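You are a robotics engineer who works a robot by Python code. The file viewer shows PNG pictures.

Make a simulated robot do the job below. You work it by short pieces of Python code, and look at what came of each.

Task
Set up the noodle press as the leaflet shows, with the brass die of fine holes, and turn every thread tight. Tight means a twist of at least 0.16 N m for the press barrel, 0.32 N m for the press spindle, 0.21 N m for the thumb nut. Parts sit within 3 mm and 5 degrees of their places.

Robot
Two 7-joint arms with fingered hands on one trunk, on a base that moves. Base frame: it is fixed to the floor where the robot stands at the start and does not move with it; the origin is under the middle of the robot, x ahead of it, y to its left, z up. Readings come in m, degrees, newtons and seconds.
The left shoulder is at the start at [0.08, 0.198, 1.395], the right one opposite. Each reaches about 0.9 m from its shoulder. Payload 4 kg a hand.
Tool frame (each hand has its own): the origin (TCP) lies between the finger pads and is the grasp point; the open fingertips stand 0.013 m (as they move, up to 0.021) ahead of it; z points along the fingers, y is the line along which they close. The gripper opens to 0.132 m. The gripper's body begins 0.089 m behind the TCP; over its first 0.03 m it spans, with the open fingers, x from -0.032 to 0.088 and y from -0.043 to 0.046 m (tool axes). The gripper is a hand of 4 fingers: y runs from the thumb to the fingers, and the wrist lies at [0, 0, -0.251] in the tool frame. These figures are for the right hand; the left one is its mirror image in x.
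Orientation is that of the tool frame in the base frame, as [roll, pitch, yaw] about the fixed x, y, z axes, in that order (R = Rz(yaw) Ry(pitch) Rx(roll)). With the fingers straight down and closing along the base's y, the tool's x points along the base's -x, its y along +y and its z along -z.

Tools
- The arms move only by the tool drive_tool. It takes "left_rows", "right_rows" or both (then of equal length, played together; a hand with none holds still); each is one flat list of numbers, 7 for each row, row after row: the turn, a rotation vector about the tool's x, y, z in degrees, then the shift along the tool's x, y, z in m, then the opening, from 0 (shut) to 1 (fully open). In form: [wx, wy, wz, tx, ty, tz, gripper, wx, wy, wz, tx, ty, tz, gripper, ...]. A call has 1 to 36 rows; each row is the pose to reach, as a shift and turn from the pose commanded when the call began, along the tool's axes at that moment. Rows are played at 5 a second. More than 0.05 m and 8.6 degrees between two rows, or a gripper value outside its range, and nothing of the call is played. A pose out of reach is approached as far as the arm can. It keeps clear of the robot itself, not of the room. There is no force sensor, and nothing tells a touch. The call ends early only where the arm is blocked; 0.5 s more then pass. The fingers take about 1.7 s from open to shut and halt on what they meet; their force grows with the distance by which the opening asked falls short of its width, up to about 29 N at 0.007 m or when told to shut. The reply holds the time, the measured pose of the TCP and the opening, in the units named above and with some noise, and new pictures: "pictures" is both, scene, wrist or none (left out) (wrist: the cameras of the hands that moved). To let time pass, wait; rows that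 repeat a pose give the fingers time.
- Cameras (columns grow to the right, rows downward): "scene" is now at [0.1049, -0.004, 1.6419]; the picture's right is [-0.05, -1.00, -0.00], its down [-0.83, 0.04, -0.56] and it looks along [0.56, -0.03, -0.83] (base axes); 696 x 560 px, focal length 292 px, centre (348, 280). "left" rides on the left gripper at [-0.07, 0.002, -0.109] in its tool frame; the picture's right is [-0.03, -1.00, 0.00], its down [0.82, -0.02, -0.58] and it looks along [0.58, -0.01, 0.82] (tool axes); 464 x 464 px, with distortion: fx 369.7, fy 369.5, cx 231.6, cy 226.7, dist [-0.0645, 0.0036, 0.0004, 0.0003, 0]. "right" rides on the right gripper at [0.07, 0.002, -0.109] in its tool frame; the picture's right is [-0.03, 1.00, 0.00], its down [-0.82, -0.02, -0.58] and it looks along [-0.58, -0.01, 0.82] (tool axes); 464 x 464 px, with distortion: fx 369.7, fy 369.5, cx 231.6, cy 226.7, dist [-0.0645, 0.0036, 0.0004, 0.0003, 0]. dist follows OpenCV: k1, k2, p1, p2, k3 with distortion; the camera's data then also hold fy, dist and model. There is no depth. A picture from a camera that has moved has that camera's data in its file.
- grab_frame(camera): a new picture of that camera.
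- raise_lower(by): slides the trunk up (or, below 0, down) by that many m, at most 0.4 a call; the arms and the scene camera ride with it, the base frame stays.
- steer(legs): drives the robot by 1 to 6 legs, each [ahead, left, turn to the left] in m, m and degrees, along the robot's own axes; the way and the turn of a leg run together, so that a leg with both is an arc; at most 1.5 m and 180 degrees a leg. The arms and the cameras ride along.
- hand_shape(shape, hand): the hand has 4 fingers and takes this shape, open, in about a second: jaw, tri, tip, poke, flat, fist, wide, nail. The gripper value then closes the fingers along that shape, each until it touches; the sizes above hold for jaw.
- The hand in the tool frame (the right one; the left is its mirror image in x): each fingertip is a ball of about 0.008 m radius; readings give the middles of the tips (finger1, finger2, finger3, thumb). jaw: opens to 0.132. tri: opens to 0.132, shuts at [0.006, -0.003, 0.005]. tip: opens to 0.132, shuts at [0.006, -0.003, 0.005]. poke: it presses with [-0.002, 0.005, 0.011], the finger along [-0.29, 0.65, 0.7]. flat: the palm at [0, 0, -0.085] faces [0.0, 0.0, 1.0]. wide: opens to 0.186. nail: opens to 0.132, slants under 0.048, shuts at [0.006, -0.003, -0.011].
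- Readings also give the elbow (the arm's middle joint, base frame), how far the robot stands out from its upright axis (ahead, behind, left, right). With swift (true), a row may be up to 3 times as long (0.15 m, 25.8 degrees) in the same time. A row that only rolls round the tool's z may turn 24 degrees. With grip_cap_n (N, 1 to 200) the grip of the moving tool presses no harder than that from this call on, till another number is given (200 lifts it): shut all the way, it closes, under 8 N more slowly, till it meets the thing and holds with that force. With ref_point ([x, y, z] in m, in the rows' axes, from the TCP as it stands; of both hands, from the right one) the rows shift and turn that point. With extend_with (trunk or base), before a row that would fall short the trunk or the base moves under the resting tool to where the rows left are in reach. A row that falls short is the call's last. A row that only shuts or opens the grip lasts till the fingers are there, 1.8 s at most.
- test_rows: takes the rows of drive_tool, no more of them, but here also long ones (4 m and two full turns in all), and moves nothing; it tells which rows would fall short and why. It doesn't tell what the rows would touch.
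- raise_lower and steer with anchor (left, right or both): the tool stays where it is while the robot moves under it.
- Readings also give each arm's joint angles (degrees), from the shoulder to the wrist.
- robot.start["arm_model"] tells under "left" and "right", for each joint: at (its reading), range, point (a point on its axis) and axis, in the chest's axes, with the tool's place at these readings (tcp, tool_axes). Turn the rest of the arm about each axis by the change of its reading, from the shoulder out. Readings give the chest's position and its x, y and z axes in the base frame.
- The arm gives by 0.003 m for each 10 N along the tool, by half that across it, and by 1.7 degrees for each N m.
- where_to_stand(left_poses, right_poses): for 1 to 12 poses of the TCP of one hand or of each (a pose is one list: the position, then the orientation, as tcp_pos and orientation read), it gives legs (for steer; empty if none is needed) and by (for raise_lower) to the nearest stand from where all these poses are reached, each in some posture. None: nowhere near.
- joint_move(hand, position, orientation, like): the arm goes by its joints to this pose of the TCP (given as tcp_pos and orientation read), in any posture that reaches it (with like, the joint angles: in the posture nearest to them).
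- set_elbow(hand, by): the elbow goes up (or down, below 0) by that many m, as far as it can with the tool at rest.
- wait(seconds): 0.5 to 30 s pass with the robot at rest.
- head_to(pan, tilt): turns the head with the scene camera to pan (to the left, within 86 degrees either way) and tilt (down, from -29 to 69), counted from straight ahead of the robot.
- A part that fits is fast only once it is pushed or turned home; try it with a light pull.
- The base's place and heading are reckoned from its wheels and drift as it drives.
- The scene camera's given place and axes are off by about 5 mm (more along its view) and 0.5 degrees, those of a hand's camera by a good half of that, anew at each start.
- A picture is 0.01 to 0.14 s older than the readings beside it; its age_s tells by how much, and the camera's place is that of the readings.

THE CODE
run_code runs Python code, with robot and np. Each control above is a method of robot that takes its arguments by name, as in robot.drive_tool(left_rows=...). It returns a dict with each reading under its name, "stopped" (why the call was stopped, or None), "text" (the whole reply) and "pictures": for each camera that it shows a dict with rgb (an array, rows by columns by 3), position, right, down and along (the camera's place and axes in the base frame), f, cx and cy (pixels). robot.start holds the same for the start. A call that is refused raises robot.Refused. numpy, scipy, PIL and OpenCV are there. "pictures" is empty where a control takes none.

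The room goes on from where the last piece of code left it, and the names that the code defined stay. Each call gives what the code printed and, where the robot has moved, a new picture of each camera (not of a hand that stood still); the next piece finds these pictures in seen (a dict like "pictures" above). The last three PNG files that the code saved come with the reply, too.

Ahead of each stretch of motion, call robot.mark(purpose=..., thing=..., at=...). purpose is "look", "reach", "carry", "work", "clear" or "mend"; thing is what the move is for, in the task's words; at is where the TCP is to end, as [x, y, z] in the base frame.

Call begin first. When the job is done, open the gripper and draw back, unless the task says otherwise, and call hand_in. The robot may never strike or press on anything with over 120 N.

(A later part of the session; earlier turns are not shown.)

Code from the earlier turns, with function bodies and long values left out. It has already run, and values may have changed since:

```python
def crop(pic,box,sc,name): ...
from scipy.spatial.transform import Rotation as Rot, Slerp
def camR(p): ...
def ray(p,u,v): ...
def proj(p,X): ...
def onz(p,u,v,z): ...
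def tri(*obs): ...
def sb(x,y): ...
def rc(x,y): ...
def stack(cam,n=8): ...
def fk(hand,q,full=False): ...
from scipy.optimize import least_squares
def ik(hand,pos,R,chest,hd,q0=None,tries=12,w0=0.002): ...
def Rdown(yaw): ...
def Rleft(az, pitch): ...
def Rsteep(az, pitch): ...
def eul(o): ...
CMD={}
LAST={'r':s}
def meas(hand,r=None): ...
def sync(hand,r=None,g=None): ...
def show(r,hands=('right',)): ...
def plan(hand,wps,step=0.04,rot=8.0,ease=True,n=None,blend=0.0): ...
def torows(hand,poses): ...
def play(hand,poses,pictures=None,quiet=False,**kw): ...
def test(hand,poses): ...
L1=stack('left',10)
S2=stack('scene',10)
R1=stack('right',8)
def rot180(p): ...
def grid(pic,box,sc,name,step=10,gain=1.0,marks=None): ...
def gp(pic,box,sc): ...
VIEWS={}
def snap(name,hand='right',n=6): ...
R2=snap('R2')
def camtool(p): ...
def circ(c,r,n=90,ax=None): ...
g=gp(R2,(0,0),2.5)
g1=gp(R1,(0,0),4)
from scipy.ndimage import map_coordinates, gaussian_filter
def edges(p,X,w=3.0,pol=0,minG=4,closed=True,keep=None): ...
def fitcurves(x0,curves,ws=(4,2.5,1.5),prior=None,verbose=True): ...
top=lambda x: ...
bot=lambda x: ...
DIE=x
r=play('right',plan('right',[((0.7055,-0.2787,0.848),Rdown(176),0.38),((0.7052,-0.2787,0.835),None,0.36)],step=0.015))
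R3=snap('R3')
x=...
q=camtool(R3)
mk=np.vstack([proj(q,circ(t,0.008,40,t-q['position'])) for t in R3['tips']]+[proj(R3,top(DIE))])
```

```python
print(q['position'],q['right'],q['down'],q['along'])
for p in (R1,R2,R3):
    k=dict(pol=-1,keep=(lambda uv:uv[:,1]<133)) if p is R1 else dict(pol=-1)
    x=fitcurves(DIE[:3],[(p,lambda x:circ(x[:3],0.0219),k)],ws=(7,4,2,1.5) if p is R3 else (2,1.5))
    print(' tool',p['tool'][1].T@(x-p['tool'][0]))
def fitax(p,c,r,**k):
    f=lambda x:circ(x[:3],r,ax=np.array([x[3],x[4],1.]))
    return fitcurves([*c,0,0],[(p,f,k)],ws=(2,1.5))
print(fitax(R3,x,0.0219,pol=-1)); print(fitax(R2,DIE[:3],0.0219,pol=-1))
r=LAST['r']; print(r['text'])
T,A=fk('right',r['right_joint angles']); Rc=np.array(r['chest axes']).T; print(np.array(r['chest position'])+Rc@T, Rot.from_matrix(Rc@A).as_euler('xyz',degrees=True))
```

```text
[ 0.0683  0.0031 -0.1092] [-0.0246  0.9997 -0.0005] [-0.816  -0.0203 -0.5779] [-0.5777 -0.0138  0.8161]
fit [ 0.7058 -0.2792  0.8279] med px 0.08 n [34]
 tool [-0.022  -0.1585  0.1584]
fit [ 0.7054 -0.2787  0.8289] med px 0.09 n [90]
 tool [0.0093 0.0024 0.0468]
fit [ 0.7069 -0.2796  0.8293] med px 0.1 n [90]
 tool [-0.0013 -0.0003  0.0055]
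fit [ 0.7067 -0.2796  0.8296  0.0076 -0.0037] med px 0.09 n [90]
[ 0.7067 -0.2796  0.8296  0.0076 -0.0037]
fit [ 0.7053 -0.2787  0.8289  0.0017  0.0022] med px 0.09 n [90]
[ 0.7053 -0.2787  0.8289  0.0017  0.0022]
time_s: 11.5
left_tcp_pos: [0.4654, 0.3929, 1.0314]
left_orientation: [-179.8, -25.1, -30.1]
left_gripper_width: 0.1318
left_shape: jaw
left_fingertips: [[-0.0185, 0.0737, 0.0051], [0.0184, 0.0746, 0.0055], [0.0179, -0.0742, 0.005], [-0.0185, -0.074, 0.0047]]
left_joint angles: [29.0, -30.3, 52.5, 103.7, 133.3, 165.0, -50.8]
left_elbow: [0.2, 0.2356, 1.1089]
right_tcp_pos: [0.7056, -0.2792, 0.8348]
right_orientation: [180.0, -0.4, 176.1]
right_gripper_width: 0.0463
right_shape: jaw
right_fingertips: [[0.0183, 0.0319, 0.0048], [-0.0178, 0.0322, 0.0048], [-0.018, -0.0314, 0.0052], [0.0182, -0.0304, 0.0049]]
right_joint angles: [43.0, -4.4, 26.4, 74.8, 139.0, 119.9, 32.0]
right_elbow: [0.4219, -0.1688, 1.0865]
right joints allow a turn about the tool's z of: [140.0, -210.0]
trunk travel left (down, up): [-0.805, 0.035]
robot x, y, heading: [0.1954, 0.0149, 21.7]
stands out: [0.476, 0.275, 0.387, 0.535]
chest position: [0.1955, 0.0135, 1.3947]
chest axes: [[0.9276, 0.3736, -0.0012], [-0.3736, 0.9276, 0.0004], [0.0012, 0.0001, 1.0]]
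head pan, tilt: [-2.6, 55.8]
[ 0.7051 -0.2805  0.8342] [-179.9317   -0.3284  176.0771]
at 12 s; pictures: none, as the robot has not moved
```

```python
p0=CMD['right'][0]+np.array([0.0011,-0.0003,-0.0017])
robot.mark(purpose='reach',thing='brass die of fine holes',at=list(p0))
r=play('right',[(p0,CMD['right'][1],0.33),(p0,CMD['right'][1],0.0)],grip_cap_n=10)
print(r['right_fingertips'])
R4=snap('R4')
grid(R4,(90,100,380,300),4,'a.png',20,1.5)
x=fitcurves([0.7069,-0.2796,0.8293],[(R4,lambda x:circ(x[:3],0.0219),dict(pol=-1))],ws=(5,3,1.5))
print(' tool',R4['tool'][1].T@(x-R4['tool'][0]))
```

```text
t 13.1 stopped None
  right [0.7054, -0.2808, 0.8336] [180.0, -0.4, 176.1] w 0.0254 q [43.1, -4.1, 26.2, 74.6, 139.2, 119.7, 32.0]
  err mm [-0.9 -1.8  0.3] deg [0.03 0.4  0.1 ]
[[0.0181, 0.0191, 0.0044], [-0.0179, 0.0213, 0.0053], [-0.0188, -0.0211, 0.0054], [0.0197, -0.0188, 0.0053]]
fit [ 0.7052 -0.2797  0.8286] med px 0.15 n [60]
 tool [0.0002 0.0011 0.005 ]
at 13 s; pictures: scene, right, a.png
```

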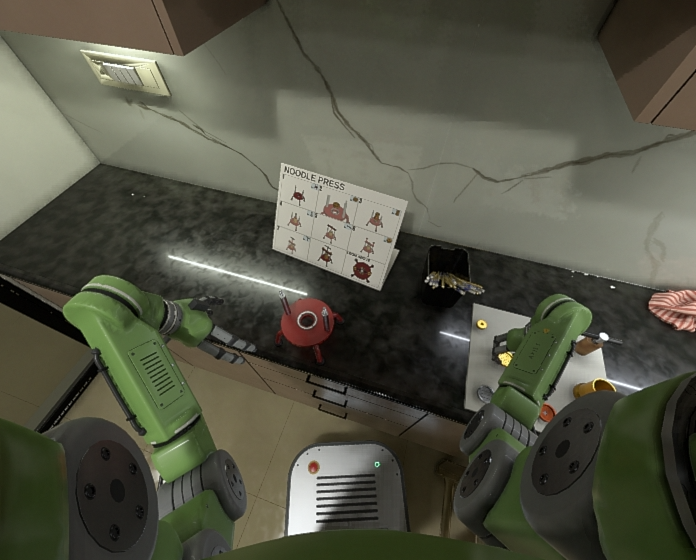

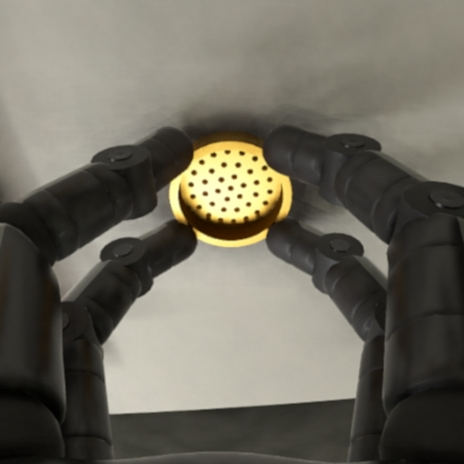

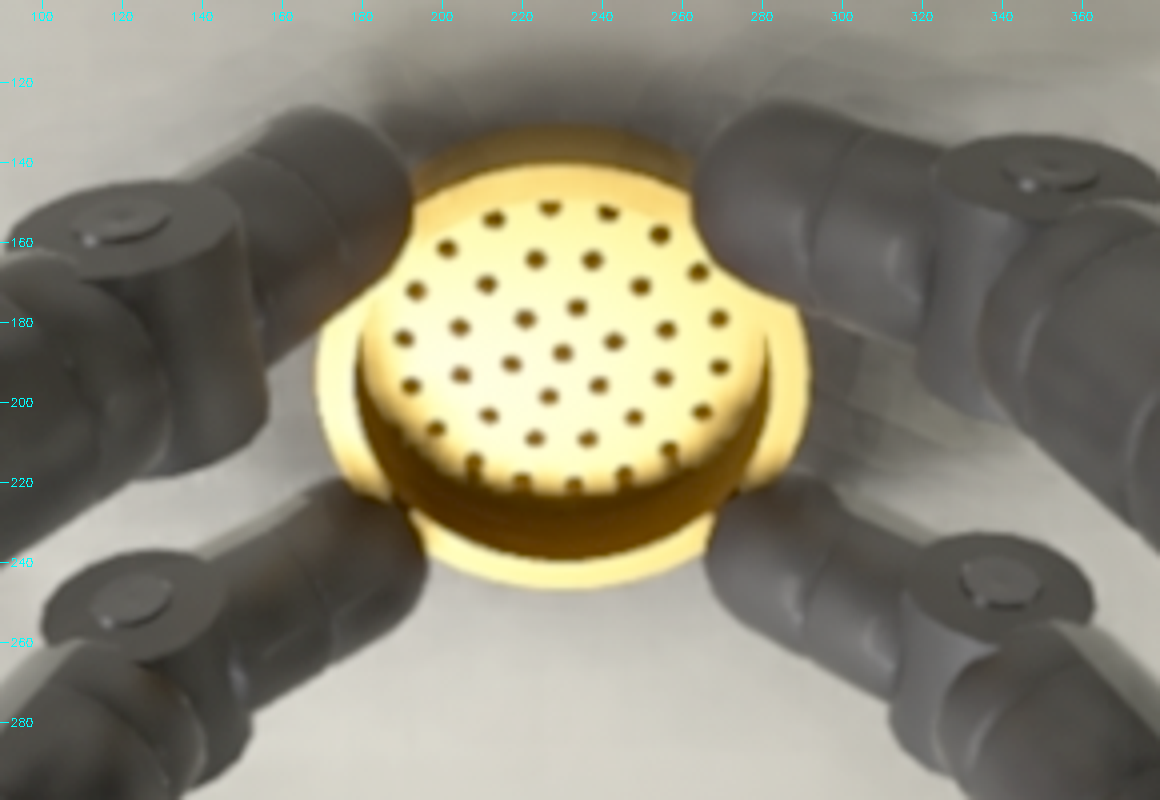

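```python
p0=CMD['right'][0]
robot.mark(purpose='carry',thing='brass die of fine holes',at=list(p0+[0,0,0.03]))
r=play('right',plan('right',[(p0+[0,0,0.03],None,0)],step=0.009))
print(r['right_fingertips'])
R5=snap('R5'); q=camtool(R5)
x=fitcurves([0.0002,0.0011,0.005],[(q,lambda x:circ(x[:3],0.0219),dict(pol=-1))],ws=(5,3,1.5))
grid(R5,(90,100,380,300),4,'a.png',20,1.5,proj(q,circ(x,0.0219)))
```

```text
t 14.6 stopped None
  right [0.7075, -0.2807, 0.8626] [180.0, -0.4, 176.1] w 0.0228 q [43.0, -5.7, 30.4, 76.4, 135.0, 126.7, 28.0]
  err mm [ 1.2 -1.7 -0.7] deg [0.03 0.4  0.1 ]
[[0.0181, 0.0153, 0.0037], [-0.0174, 0.0174, 0.0037], [-0.0179, -0.0209, 0.0045], [0.0189, -0.0149, 0.0043]]
fit [-0.0031  0.001   0.0108] med px 0.51 n [14]
at 15 s; pictures: scene, right, a.png
```

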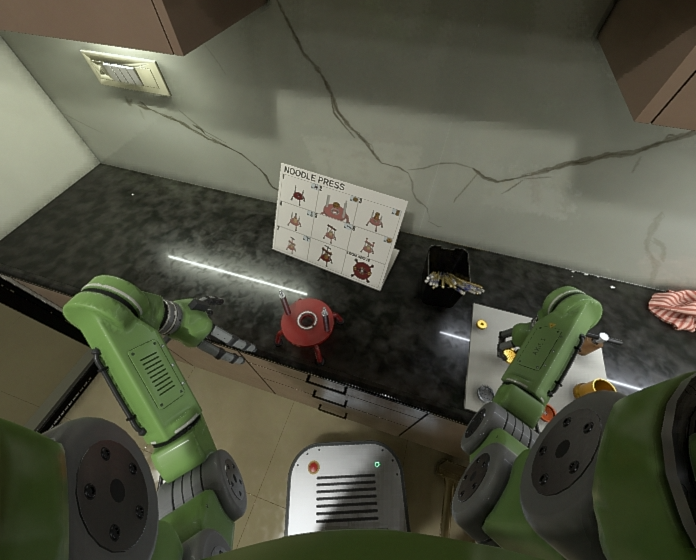

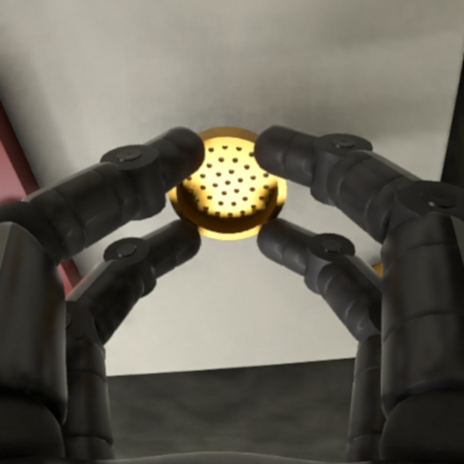

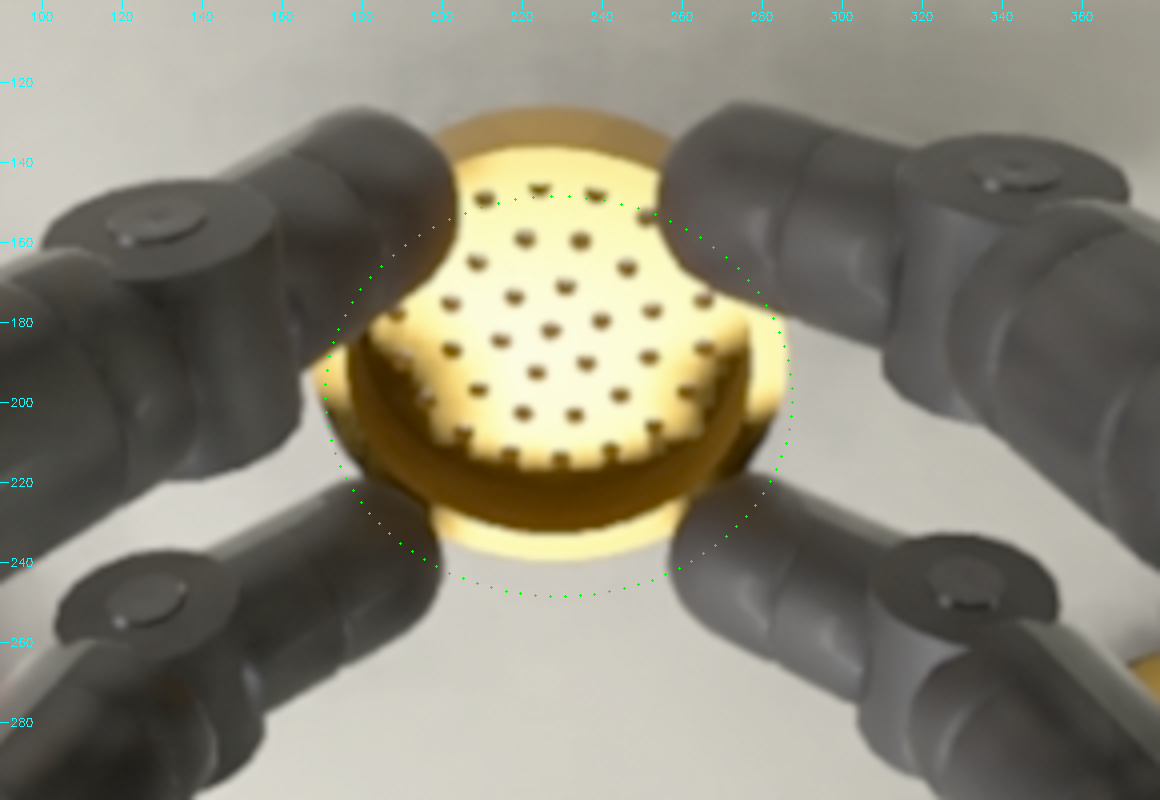

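```python
Rr=Rot.from_rotvec([0,-0.25,0],degrees=True).as_matrix()@CMD['right'][1]
p0=CMD['right'][0].copy(); p0[2]=0.8365
robot.mark(purpose='mend',thing='brass die of fine holes',at=[p0[0],p0[1],0.831])
pl=plan('right',[(p0,Rr,0)],step=0.009)
p1=p0.copy(); p1[2]=0.8305
pl+=[(p0,Rr,0.32),(p0-[0,0,0.003],Rr,0.32),(p1,Rr,0.32)]
r=play('right',pl)
print(r['right_fingertips'])
R6=snap('R6'); q=camtool(R6)
x=fitcurves([0.0,0.001,0.002],[(q,lambda x:circ(x[:3],0.0219),dict(pol=-1))],ws=(8,5,3,1.5))
print(R6['tool'][0]+R6['tool'][1]@x)
grid(R6,(90,100,380,300),4,'a.png',20,1.5,proj(q,circ(x,0.0219)))
```

```text
t 17.1 stopped None
  right [0.7065, -0.2807, 0.8309] [-179.8, 0.1, 176.1] w 0.042 q [43.2, -4.0, 25.5, 74.7, 140.0, 118.2, 32.8]
  err mm [ 0.2 -1.7  0.4] deg [-0.21  0.16  0.1 ]
[[0.0178, 0.0291, 0.0047], [-0.0177, 0.0288, 0.0051], [-0.0182, -0.0301, 0.0047], [0.0186, -0.0281, 0.0052]]
fit [ 0.0006 -0.0001  0.0024] med px 0.1 n [90]
[ 0.7059 -0.2808  0.8285]
at 17 s; pictures: scene, right, a.png
```

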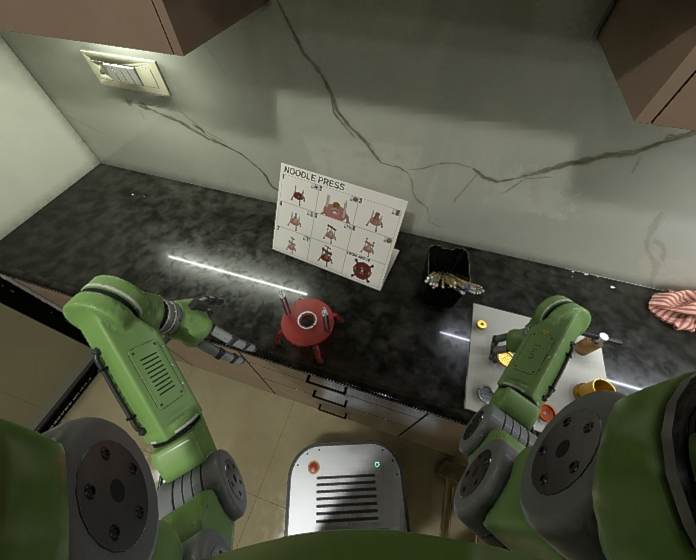

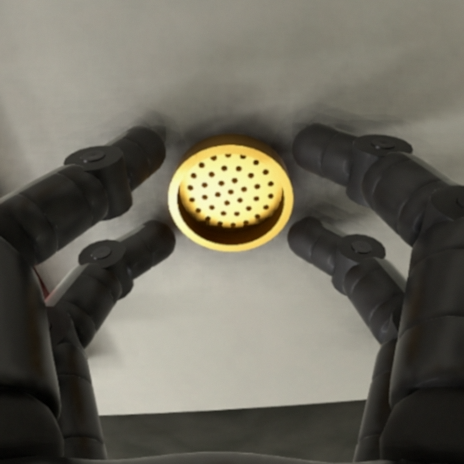

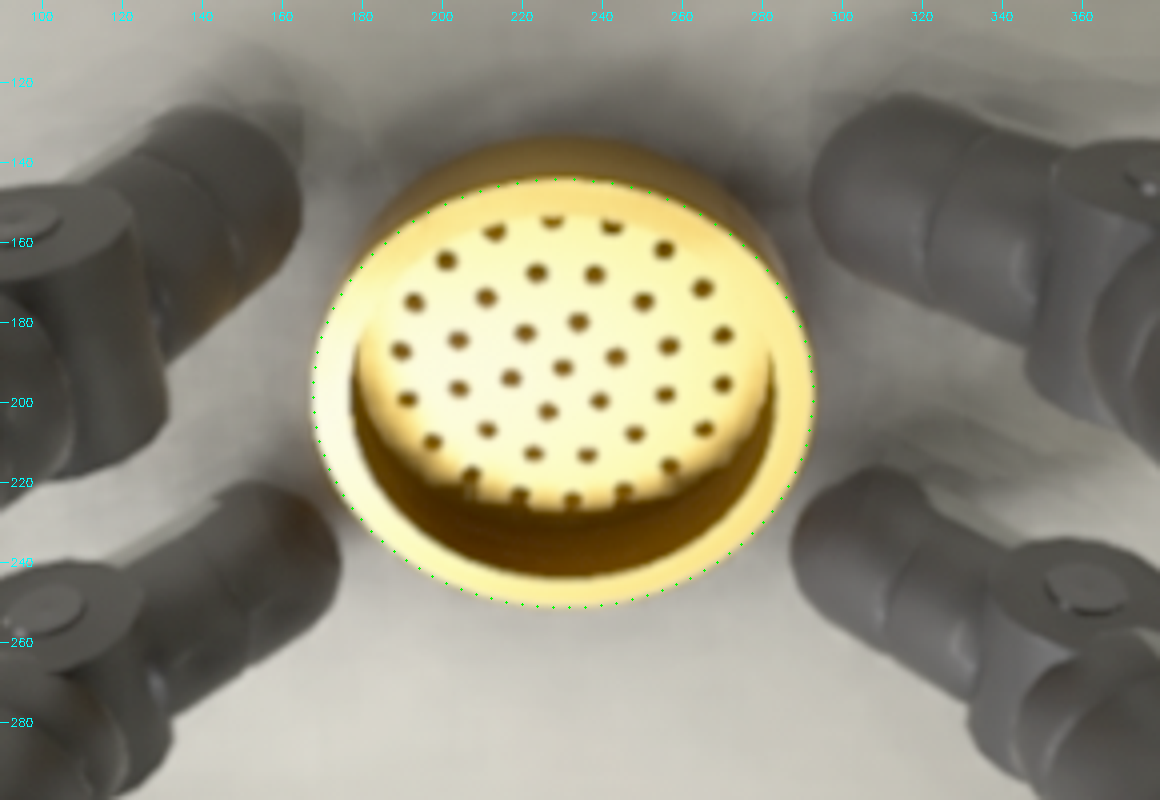

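```python
p0=CMD['right'][0]-[0,0,0.002]
robot.mark(purpose='mend',thing='brass die of fine holes',at=list(p0))
r=play('right',[(p0,Rr,0.32),(p0,Rr,0.0)],grip_cap_n=10)
print(r['right_fingertips'])
def diefit(name,x0=(0.0,0.0,0.002)):
    p=snap(name); q=camtool(p)
    x=fitcurves(x0,[(q,lambda x:circ(x[:3],0.0219),dict(pol=-1))],ws=(6,4,2,1.5))
    print(' base',p['tool'][0]+p['tool'][1]@x)
    grid(p,(90,100,380,300),4,'a.png',20,1.5,proj(q,circ(x,0.0219))); return x
x=diefit('R7')
```

```text
t 18.0 stopped None
  right [0.7065, -0.2803, 0.8306] [-179.7, 0.2, 176.1] w 0.03 q [43.1, -4.0, 25.5, 74.7, 140.0, 118.0, 32.9]
  err mm [ 0.2 -1.3  2.1] deg [-0.31  0.07  0.1 ]
[[0.0177, 0.023, 0.0056], [-0.0188, 0.0243, 0.0054], [-0.0175, -0.0226, 0.0056], [0.018, -0.0207, 0.0048]]
fit [ 0.0007 -0.      0.0022] med px 0.2 n [90]
 base [ 0.7058 -0.2803  0.8284]
at 18 s; pictures: scene, right, a.png
```

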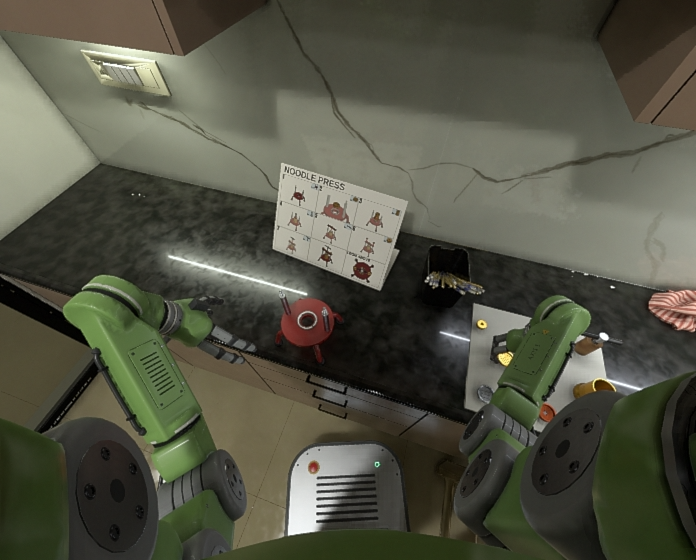

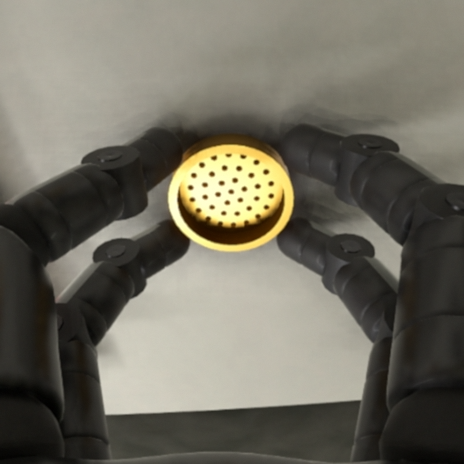

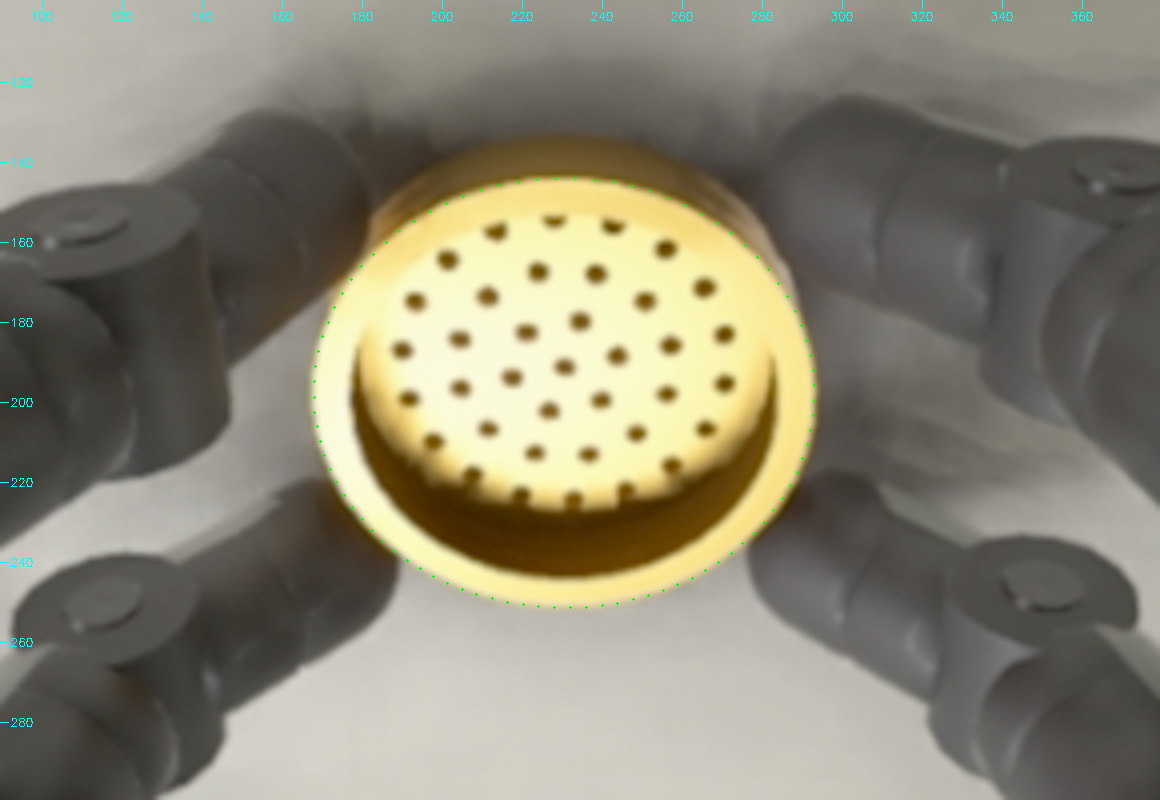

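```python
p0=CMD['right'][0]
robot.mark(purpose='carry',thing='brass die of fine holes',at=list(p0+[0,0,0.035]))
r=play('right',plan('right',[(p0+[0,0,0.035],None,0)],step=0.010))
print(r['right_fingertips'])
x=diefit('R8')
q=camtool(VIEWS['R5'])
for uv,xx in [((437,197),0.027),((343,143),0.027),((331,245),-0.009),((386,312),-0.009),((0,208),0.027)]:
    o,d=ray(q,*uv); print(o+d*(xx-o[0])/d[0])
grid(VIEWS['R5'],(232,100,464,464),3.5,'b.png',20,2.0)
print('sticks',tri((R1,126,439),(S2,483,291)),tri((R1,218,438),(S2,463,292)))
```

```text
t 19.7 stopped None
  right [0.7072, -0.2793, 0.8642] [-179.7, 0.1, 176.1] w 0.0269 q [43.0, -6.3, 30.4, 77.3, 135.2, 126.3, 28.1]
  err mm [ 0.9 -0.3  0.7] deg [-0.31  0.17  0.1 ]
[[0.0181, 0.0201, 0.0034], [-0.0183, 0.0227, 0.0042], [-0.0185, -0.0203, 0.0046], [0.019, -0.0181, 0.0036]]
fit [0.002  0.0003 0.0021] med px 0.2 n [64]
 base [ 0.7052 -0.2789  0.8621]
[ 0.027   0.0489 -0.0375]
[ 0.027   0.0354 -0.006 ]
[-0.009   0.0359 -0.0085]
[-0.009   0.0446 -0.039 ]
[ 0.027  -0.0505 -0.0379]
sticks (array([ 0.788 , -0.1452,  0.9978]), [0.0016, 0.0016]) (array([ 0.7671, -0.0967,  0.9981]), [0.0016, 0.0016])
at 20 s; pictures: scene, right, a.png, b.png
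```

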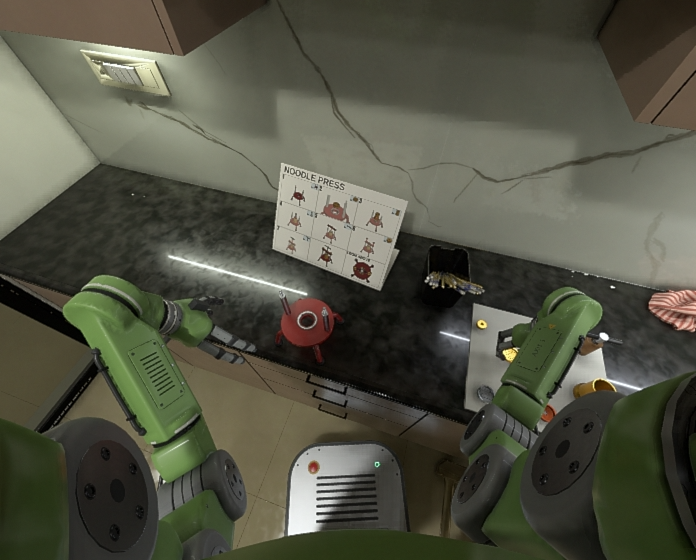

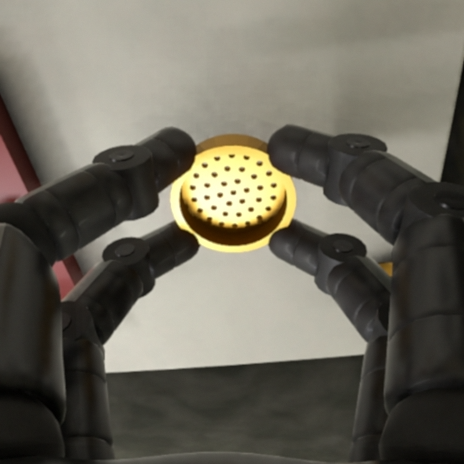

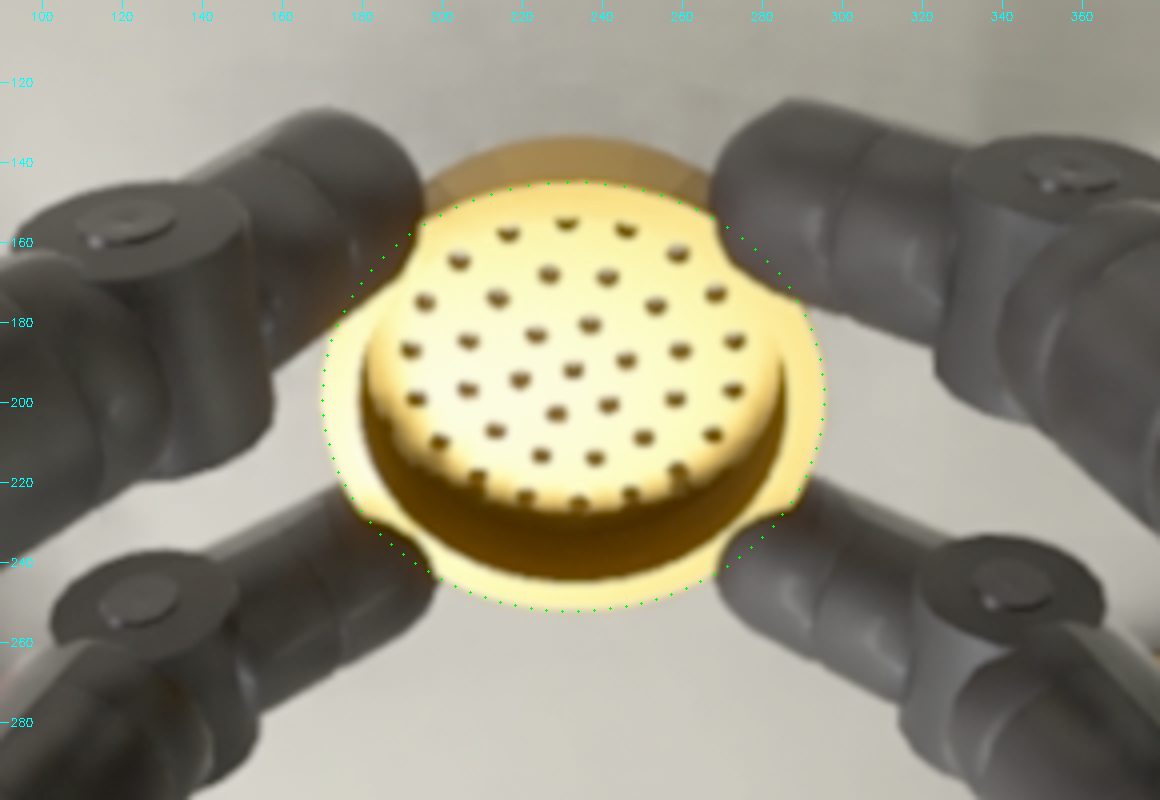

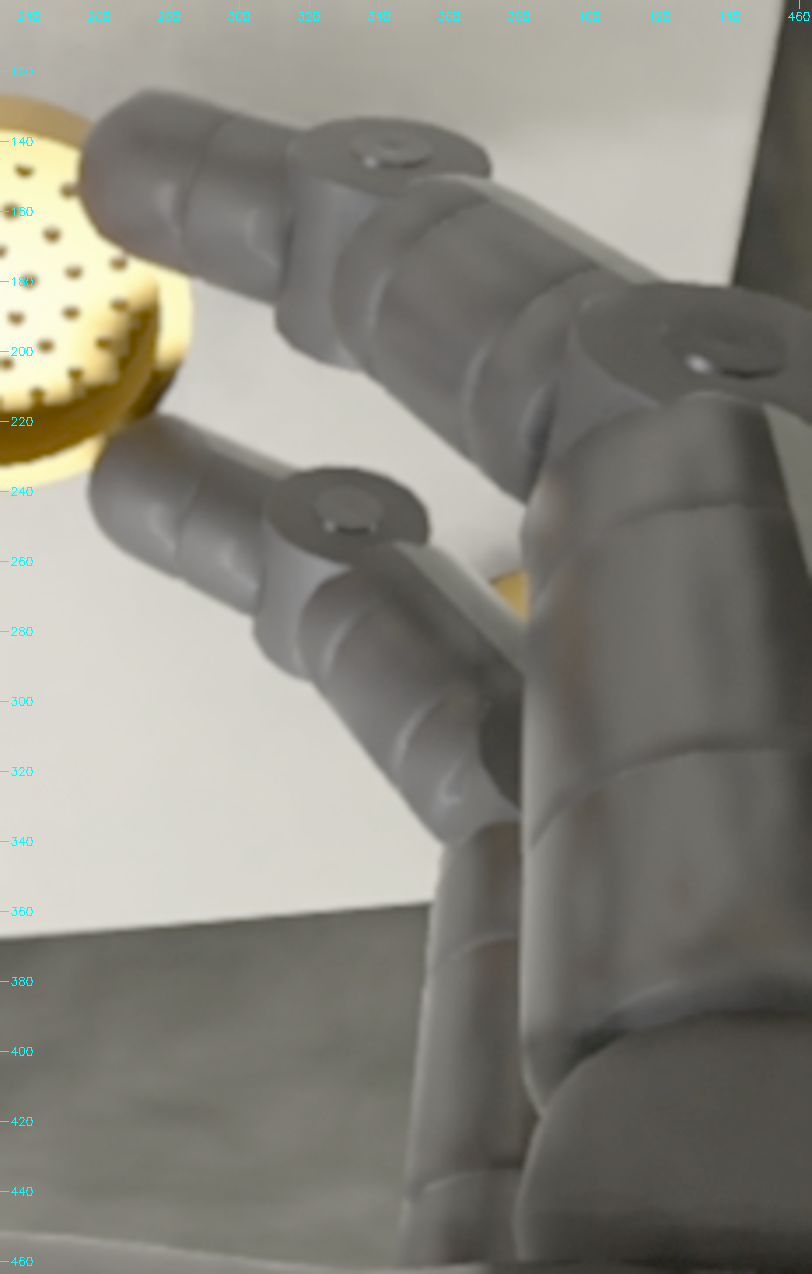

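```python
pl=plan('right',[((0.685,-0.225,0.925),Rdown(185),0),((0.655,-0.06,0.995),Rdown(200),0),((0.615,0.13,1.045),Rdown(215),0),((0.600,0.282,1.04),Rdown(224),0)],step=0.038)
t=robot.test_rows(right_rows=torows('right',pl)); print(len(pl),t['text'])
if 'every row is in reach' in t['text']:
    robot.mark(purpose='carry',thing='brass die of fine holes',at=[0.6,0.282,1.04])
    r=play('right',pl)
    R9=snap('R9'); L2=stack('left',6); S4=stack('scene',6)
    grid(R9,(0,0,464,464),2.5,'a.png',20,1.3); grid(L2,(0,0,464,464),2.5,'b.png',20,1.5)
```

```text
18 every row is in reach
right fingertips at the last pose, as now bent (base frame): [[0.573, 0.283, 1.035], [0.598, 0.309, 1.035], [0.627, 0.279, 1.034], [0.599, 0.255, 1.035]]
t 24.5 stopped None
  right [0.6031, 0.2821, 1.0397] [-179.8, -0.1, -136.2] w 0.0266 q [-36.3, 10.6, 56.9, 46.1, 117.6, 150.6, 42.1]
  err mm [ 3.1  0.1 -0.3] deg [-0.21 -0.07 -0.2 ]
at 25 s; pictures: scene, right, a.png, b.png
```

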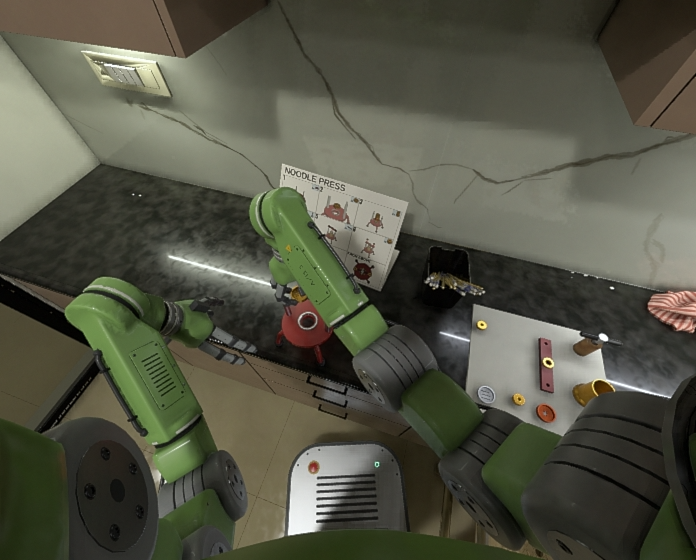

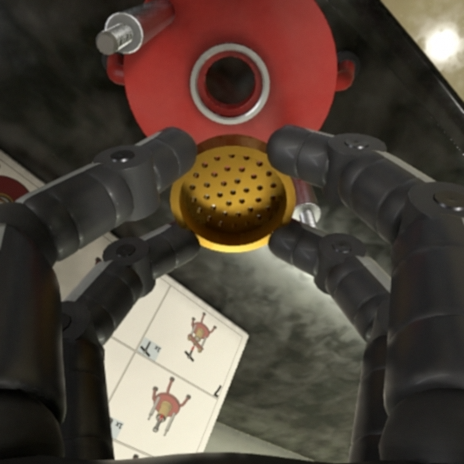

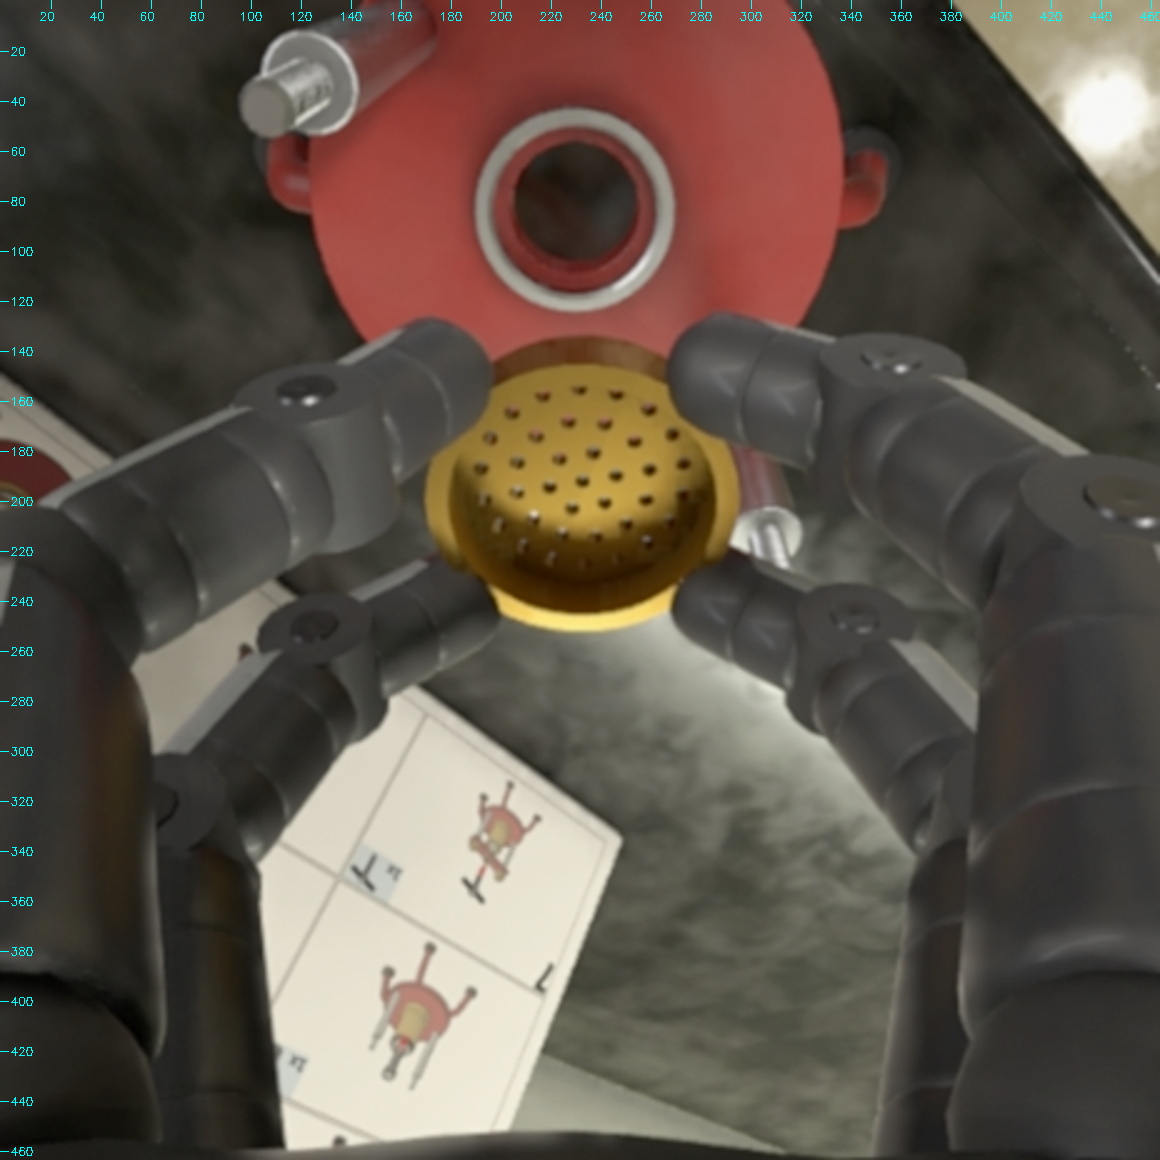

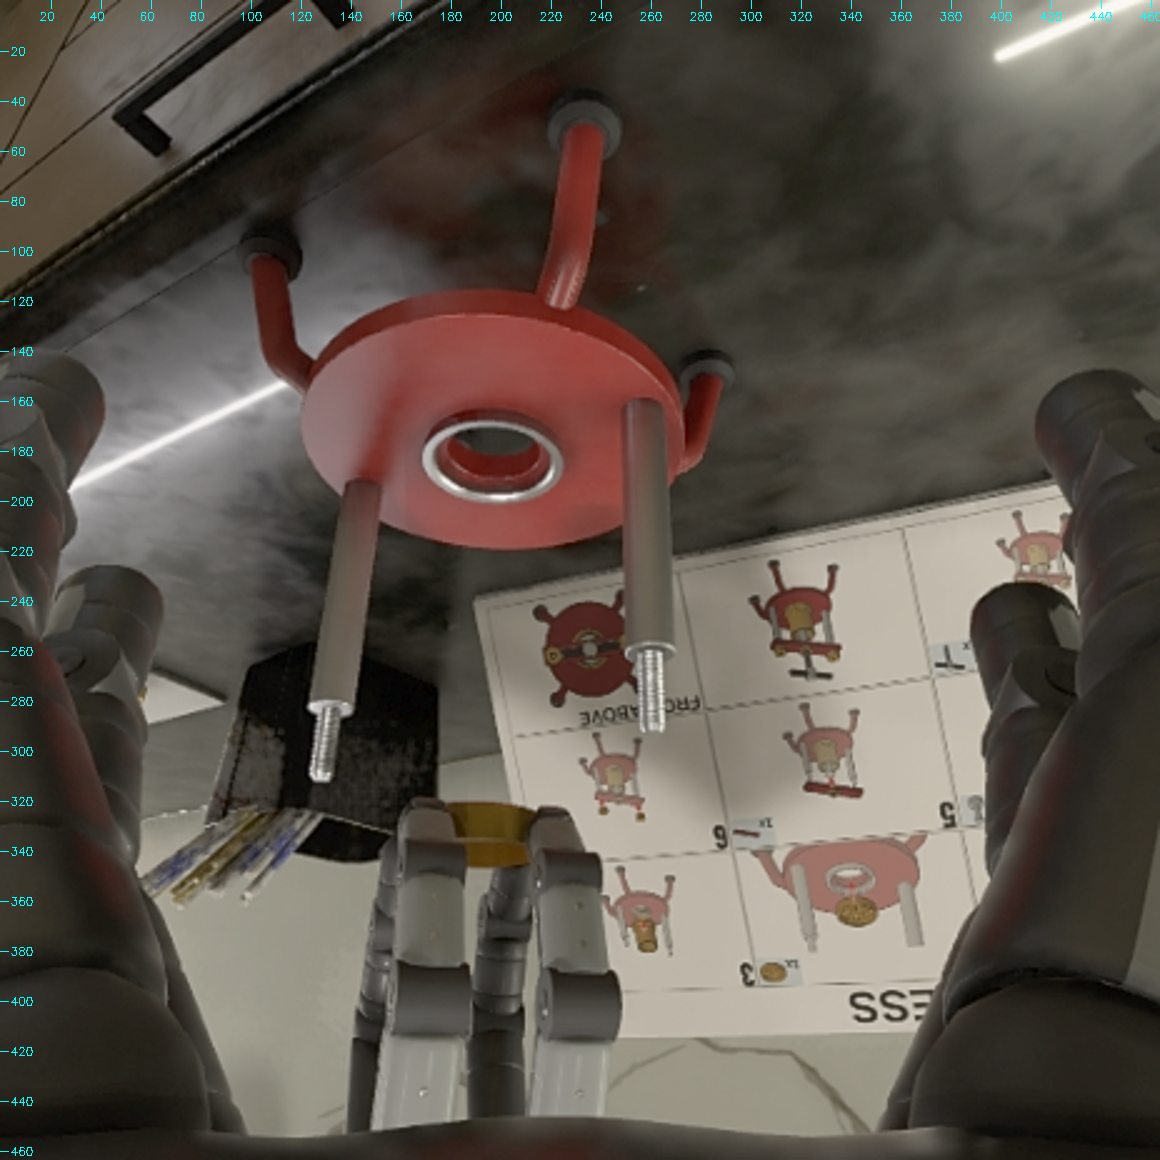

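```python
ro=lambda x:circ(x[:3],x[3]); ri=lambda x:circ(x[:3],x[4])
g=gp(R9,(0,0),2.5); l=gp(L2,(0,0),2.5)
X,e=tri(g(575,210),l(492,461)); print(X,e)
print('tipR',*tri(g(267,107),l(321,776))); print('shR',*tri(g(311,83),l(331,708))); print('shL',*tri(g(770,534),l(651,649)))
xr=fitcurves([X[0],X[1],0.0265,0.0222],[(R9,lambda x:circ([x[0],x[1],X[2]],x[2]),dict(pol=-1)),(R9,lambda x:circ([x[0],x[1],X[2]],x[3]),dict(pol=1))],ws=(3,2,1.5))
xl=fitcurves([X[0],X[1],0.0265,0.0222],[(L2,lambda x:circ([x[0],x[1],X[2]],x[2]),dict(pol=-1)),(L2,lambda x:circ([x[0],x[1],X[2]],x[3]),dict(pol=1))],ws=(3,2,1.5))
q=camtool(R9)
xd=fitcurves([0.002,0.0003,0.0021],[(q,lambda x:circ(x[:3],0.0219),dict())],ws=(2,1.5))
grid(R9,(160,30,310,260),5,'a.png',20,1.2,np.r_[proj(R9,circ([xr[0],xr[1],X[2]],xr[2])),proj(R9,circ([xr[0],xr[1],X[2]],xr[3])),proj(q,circ(xd,0.0219))])
print(q['position'],q['right'],q['down'],q['along']); print(LAST['r']['right_fingertips'])
```

```text
[0.6007 0.2782 0.8935] [0.0016, 0.0016]
tipR [0.5977 0.218  1.0078] [0.0013, 0.0013]
shR [0.5976 0.2181 0.983 ] [0.0014, 0.0014]
shL [0.6053 0.3401 0.9822] [0.0008, 0.0008]
fit [0.6005 0.2779 0.0266 0.0221] med px 0.22 n [90, 82]
fit [0.6032 0.2787 0.0256 0.022 ] med px 0.27 n [83, 90]
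fit [0.0014 0.0005 0.0029] med px 0.4 n [21]
[ 0.0685  0.0022 -0.109 ] [-0.025   0.9997 -0.0004] [-0.8169 -0.0206 -0.5764] [-0.5762 -0.014   0.8171]
[[0.0181, 0.0201, 0.0034], [-0.0175, 0.0204, 0.0041], [-0.0186, -0.02, 0.0037], [0.019, -0.0181, 0.0036]]
at 25 s; pictures: a.png
```

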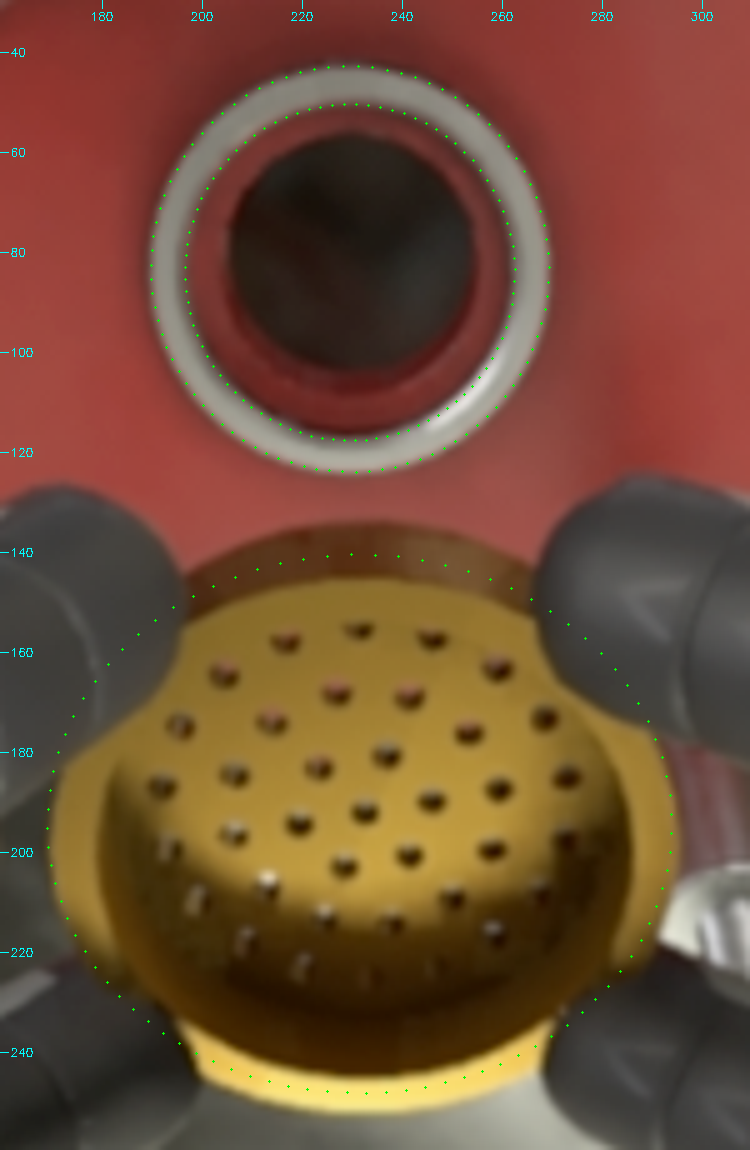

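```python
Ps=[];Rs=[]
for n,p in VIEWS.items():
    q=camtool(p); Ps.append(q['position']); Rs.append(Rot.from_matrix(camR(q)))
Rm=Rot.concatenate(Rs).mean(); Pm=np.mean(Ps,0)
for n,a,b in zip(VIEWS,Ps,Rs): print(n,((a-Pm)*1000).round(1),(b*Rm.inv()).as_rotvec(degrees=True).round(2))
print(Pm,Rm.as_matrix().T)
MOUNT={'right':[Pm,Rm.as_matrix()]}
def incam(p,hand='right'):
    q=dict(p); q['position']=MOUNT[hand][0]; q['right'],q['down'],q['along']=MOUNT[hand][1].T; return q
for n in ('R3','R6','R7','R8'):
    x=fitcurves([0.0007,0,0.0022] if n!='R3' else [-0.0013,-0.0003,0.0055],[(incam(VIEWS[n]),lambda x:circ(x[:3],0.0219),dict(pol=-1))],ws=(5,3,1.5))
for n,p in VIEWS.items():
    if 'cmd' in p: print(n,((p['tool'][0]-p['cmd'][0])*1000).round(1),Rot.from_matrix(p['tool'][1]@p['cmd'][1].T).as_rotvec(degrees=True).round(2))
```

```text
R1 [-0.4 -0.4  0.1] [-0.05 -0.1  -0.03]
R2 [-0.3 -0.1 -0.1] [ 0.09 -0.01 -0.11]
R3 [-0.5  0.6 -0.6] [-0.01 -0.03 -0.03]
R4 [-0.4  0.8 -0.4] [-0.01  0.01  0.03]
R5 [0.9 1.2 0.8] [-0.05  0.01  0.04]
R6 [-0.1 -0.3  0.2] [0.04 0.   0.08]
R7 [-0.3 -0.4  0.1] [0.01 0.06 0.05]
R8 [ 1.4 -1.1  0.3] [-0.02 -0.02 -0.03]
R9 [-0.3 -0.3 -0.4] [-0.01  0.07 -0.01]
[ 0.0688  0.0025 -0.1086] [[-0.025   0.9997 -0.0003]
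 [-0.8162 -0.0206 -0.5774]
 [-0.5773 -0.0142  0.8164]]
fit [-0.0006 -0.0009  0.0059] med px 0.1 n [90]
fit [0.0007 0.0004 0.0022] med px 0.1 n [90]
fit [0.0009 0.0005 0.0021] med px 0.19 n [90]
fit [0.0006 0.0013 0.0018] med px 0.19 n [64]
R2 [-2.7  1.1  0.7] [ 0.19 -0.21 -0.1 ]
R3 [ 0.4 -0.5 -0.2] [0.03 0.4  0.1 ]
R4 [-0.9 -1.8  0.3] [0.03 0.4  0.1 ]
R5 [ 1.2 -1.7 -0.7] [0.03 0.4  0.1 ]
R6 [ 0.2 -1.7  0.4] [-0.21  0.16  0.1 ]
R7 [ 0.2 -1.3  2.1] [-0.31  0.07  0.1 ]
R8 [ 0.9 -0.3  0.7] [-0.31  0.17  0.1 ]
R9 [ 3.1  0.1 -0.3] [-0.21 -0.07 -0.2 ]
at 25 s; pictures: none, as the robot has not moved
```

```python
p0=CMD['right'][0]+np.array([-0.0005,-0.0045,0]); Rr=CMD['right'][1]
robot.mark(purpose='carry',thing='brass die of fine holes',at=[p0[0],p0[1],0.927])
r=play('right',plan('right',[([p0[0],p0[1],1.01],None,0),([p0[0],p0[1],0.927],None,0)],step=0.025))
R10=snap('R10'); L3=stack('left',6)
grid(R10,(120,80,350,270),5,'a.png',20,1.3); grid(L3,(60,120,320,464),3.5,'b.png',20,1.6)
```

```text
t 26.6 stopped None
  right [0.5992, 0.2766, 0.9268] [-179.8, -0.1, -136.2] w 0.0266 q [-36.3, 12.0, 35.4, 55.2, 133.6, 128.9, 58.1]
  err mm [-0.3 -0.9 -0.2] deg [-0.21 -0.07 -0.2 ]
at 27 s; pictures: scene, right, a.png, b.png
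```

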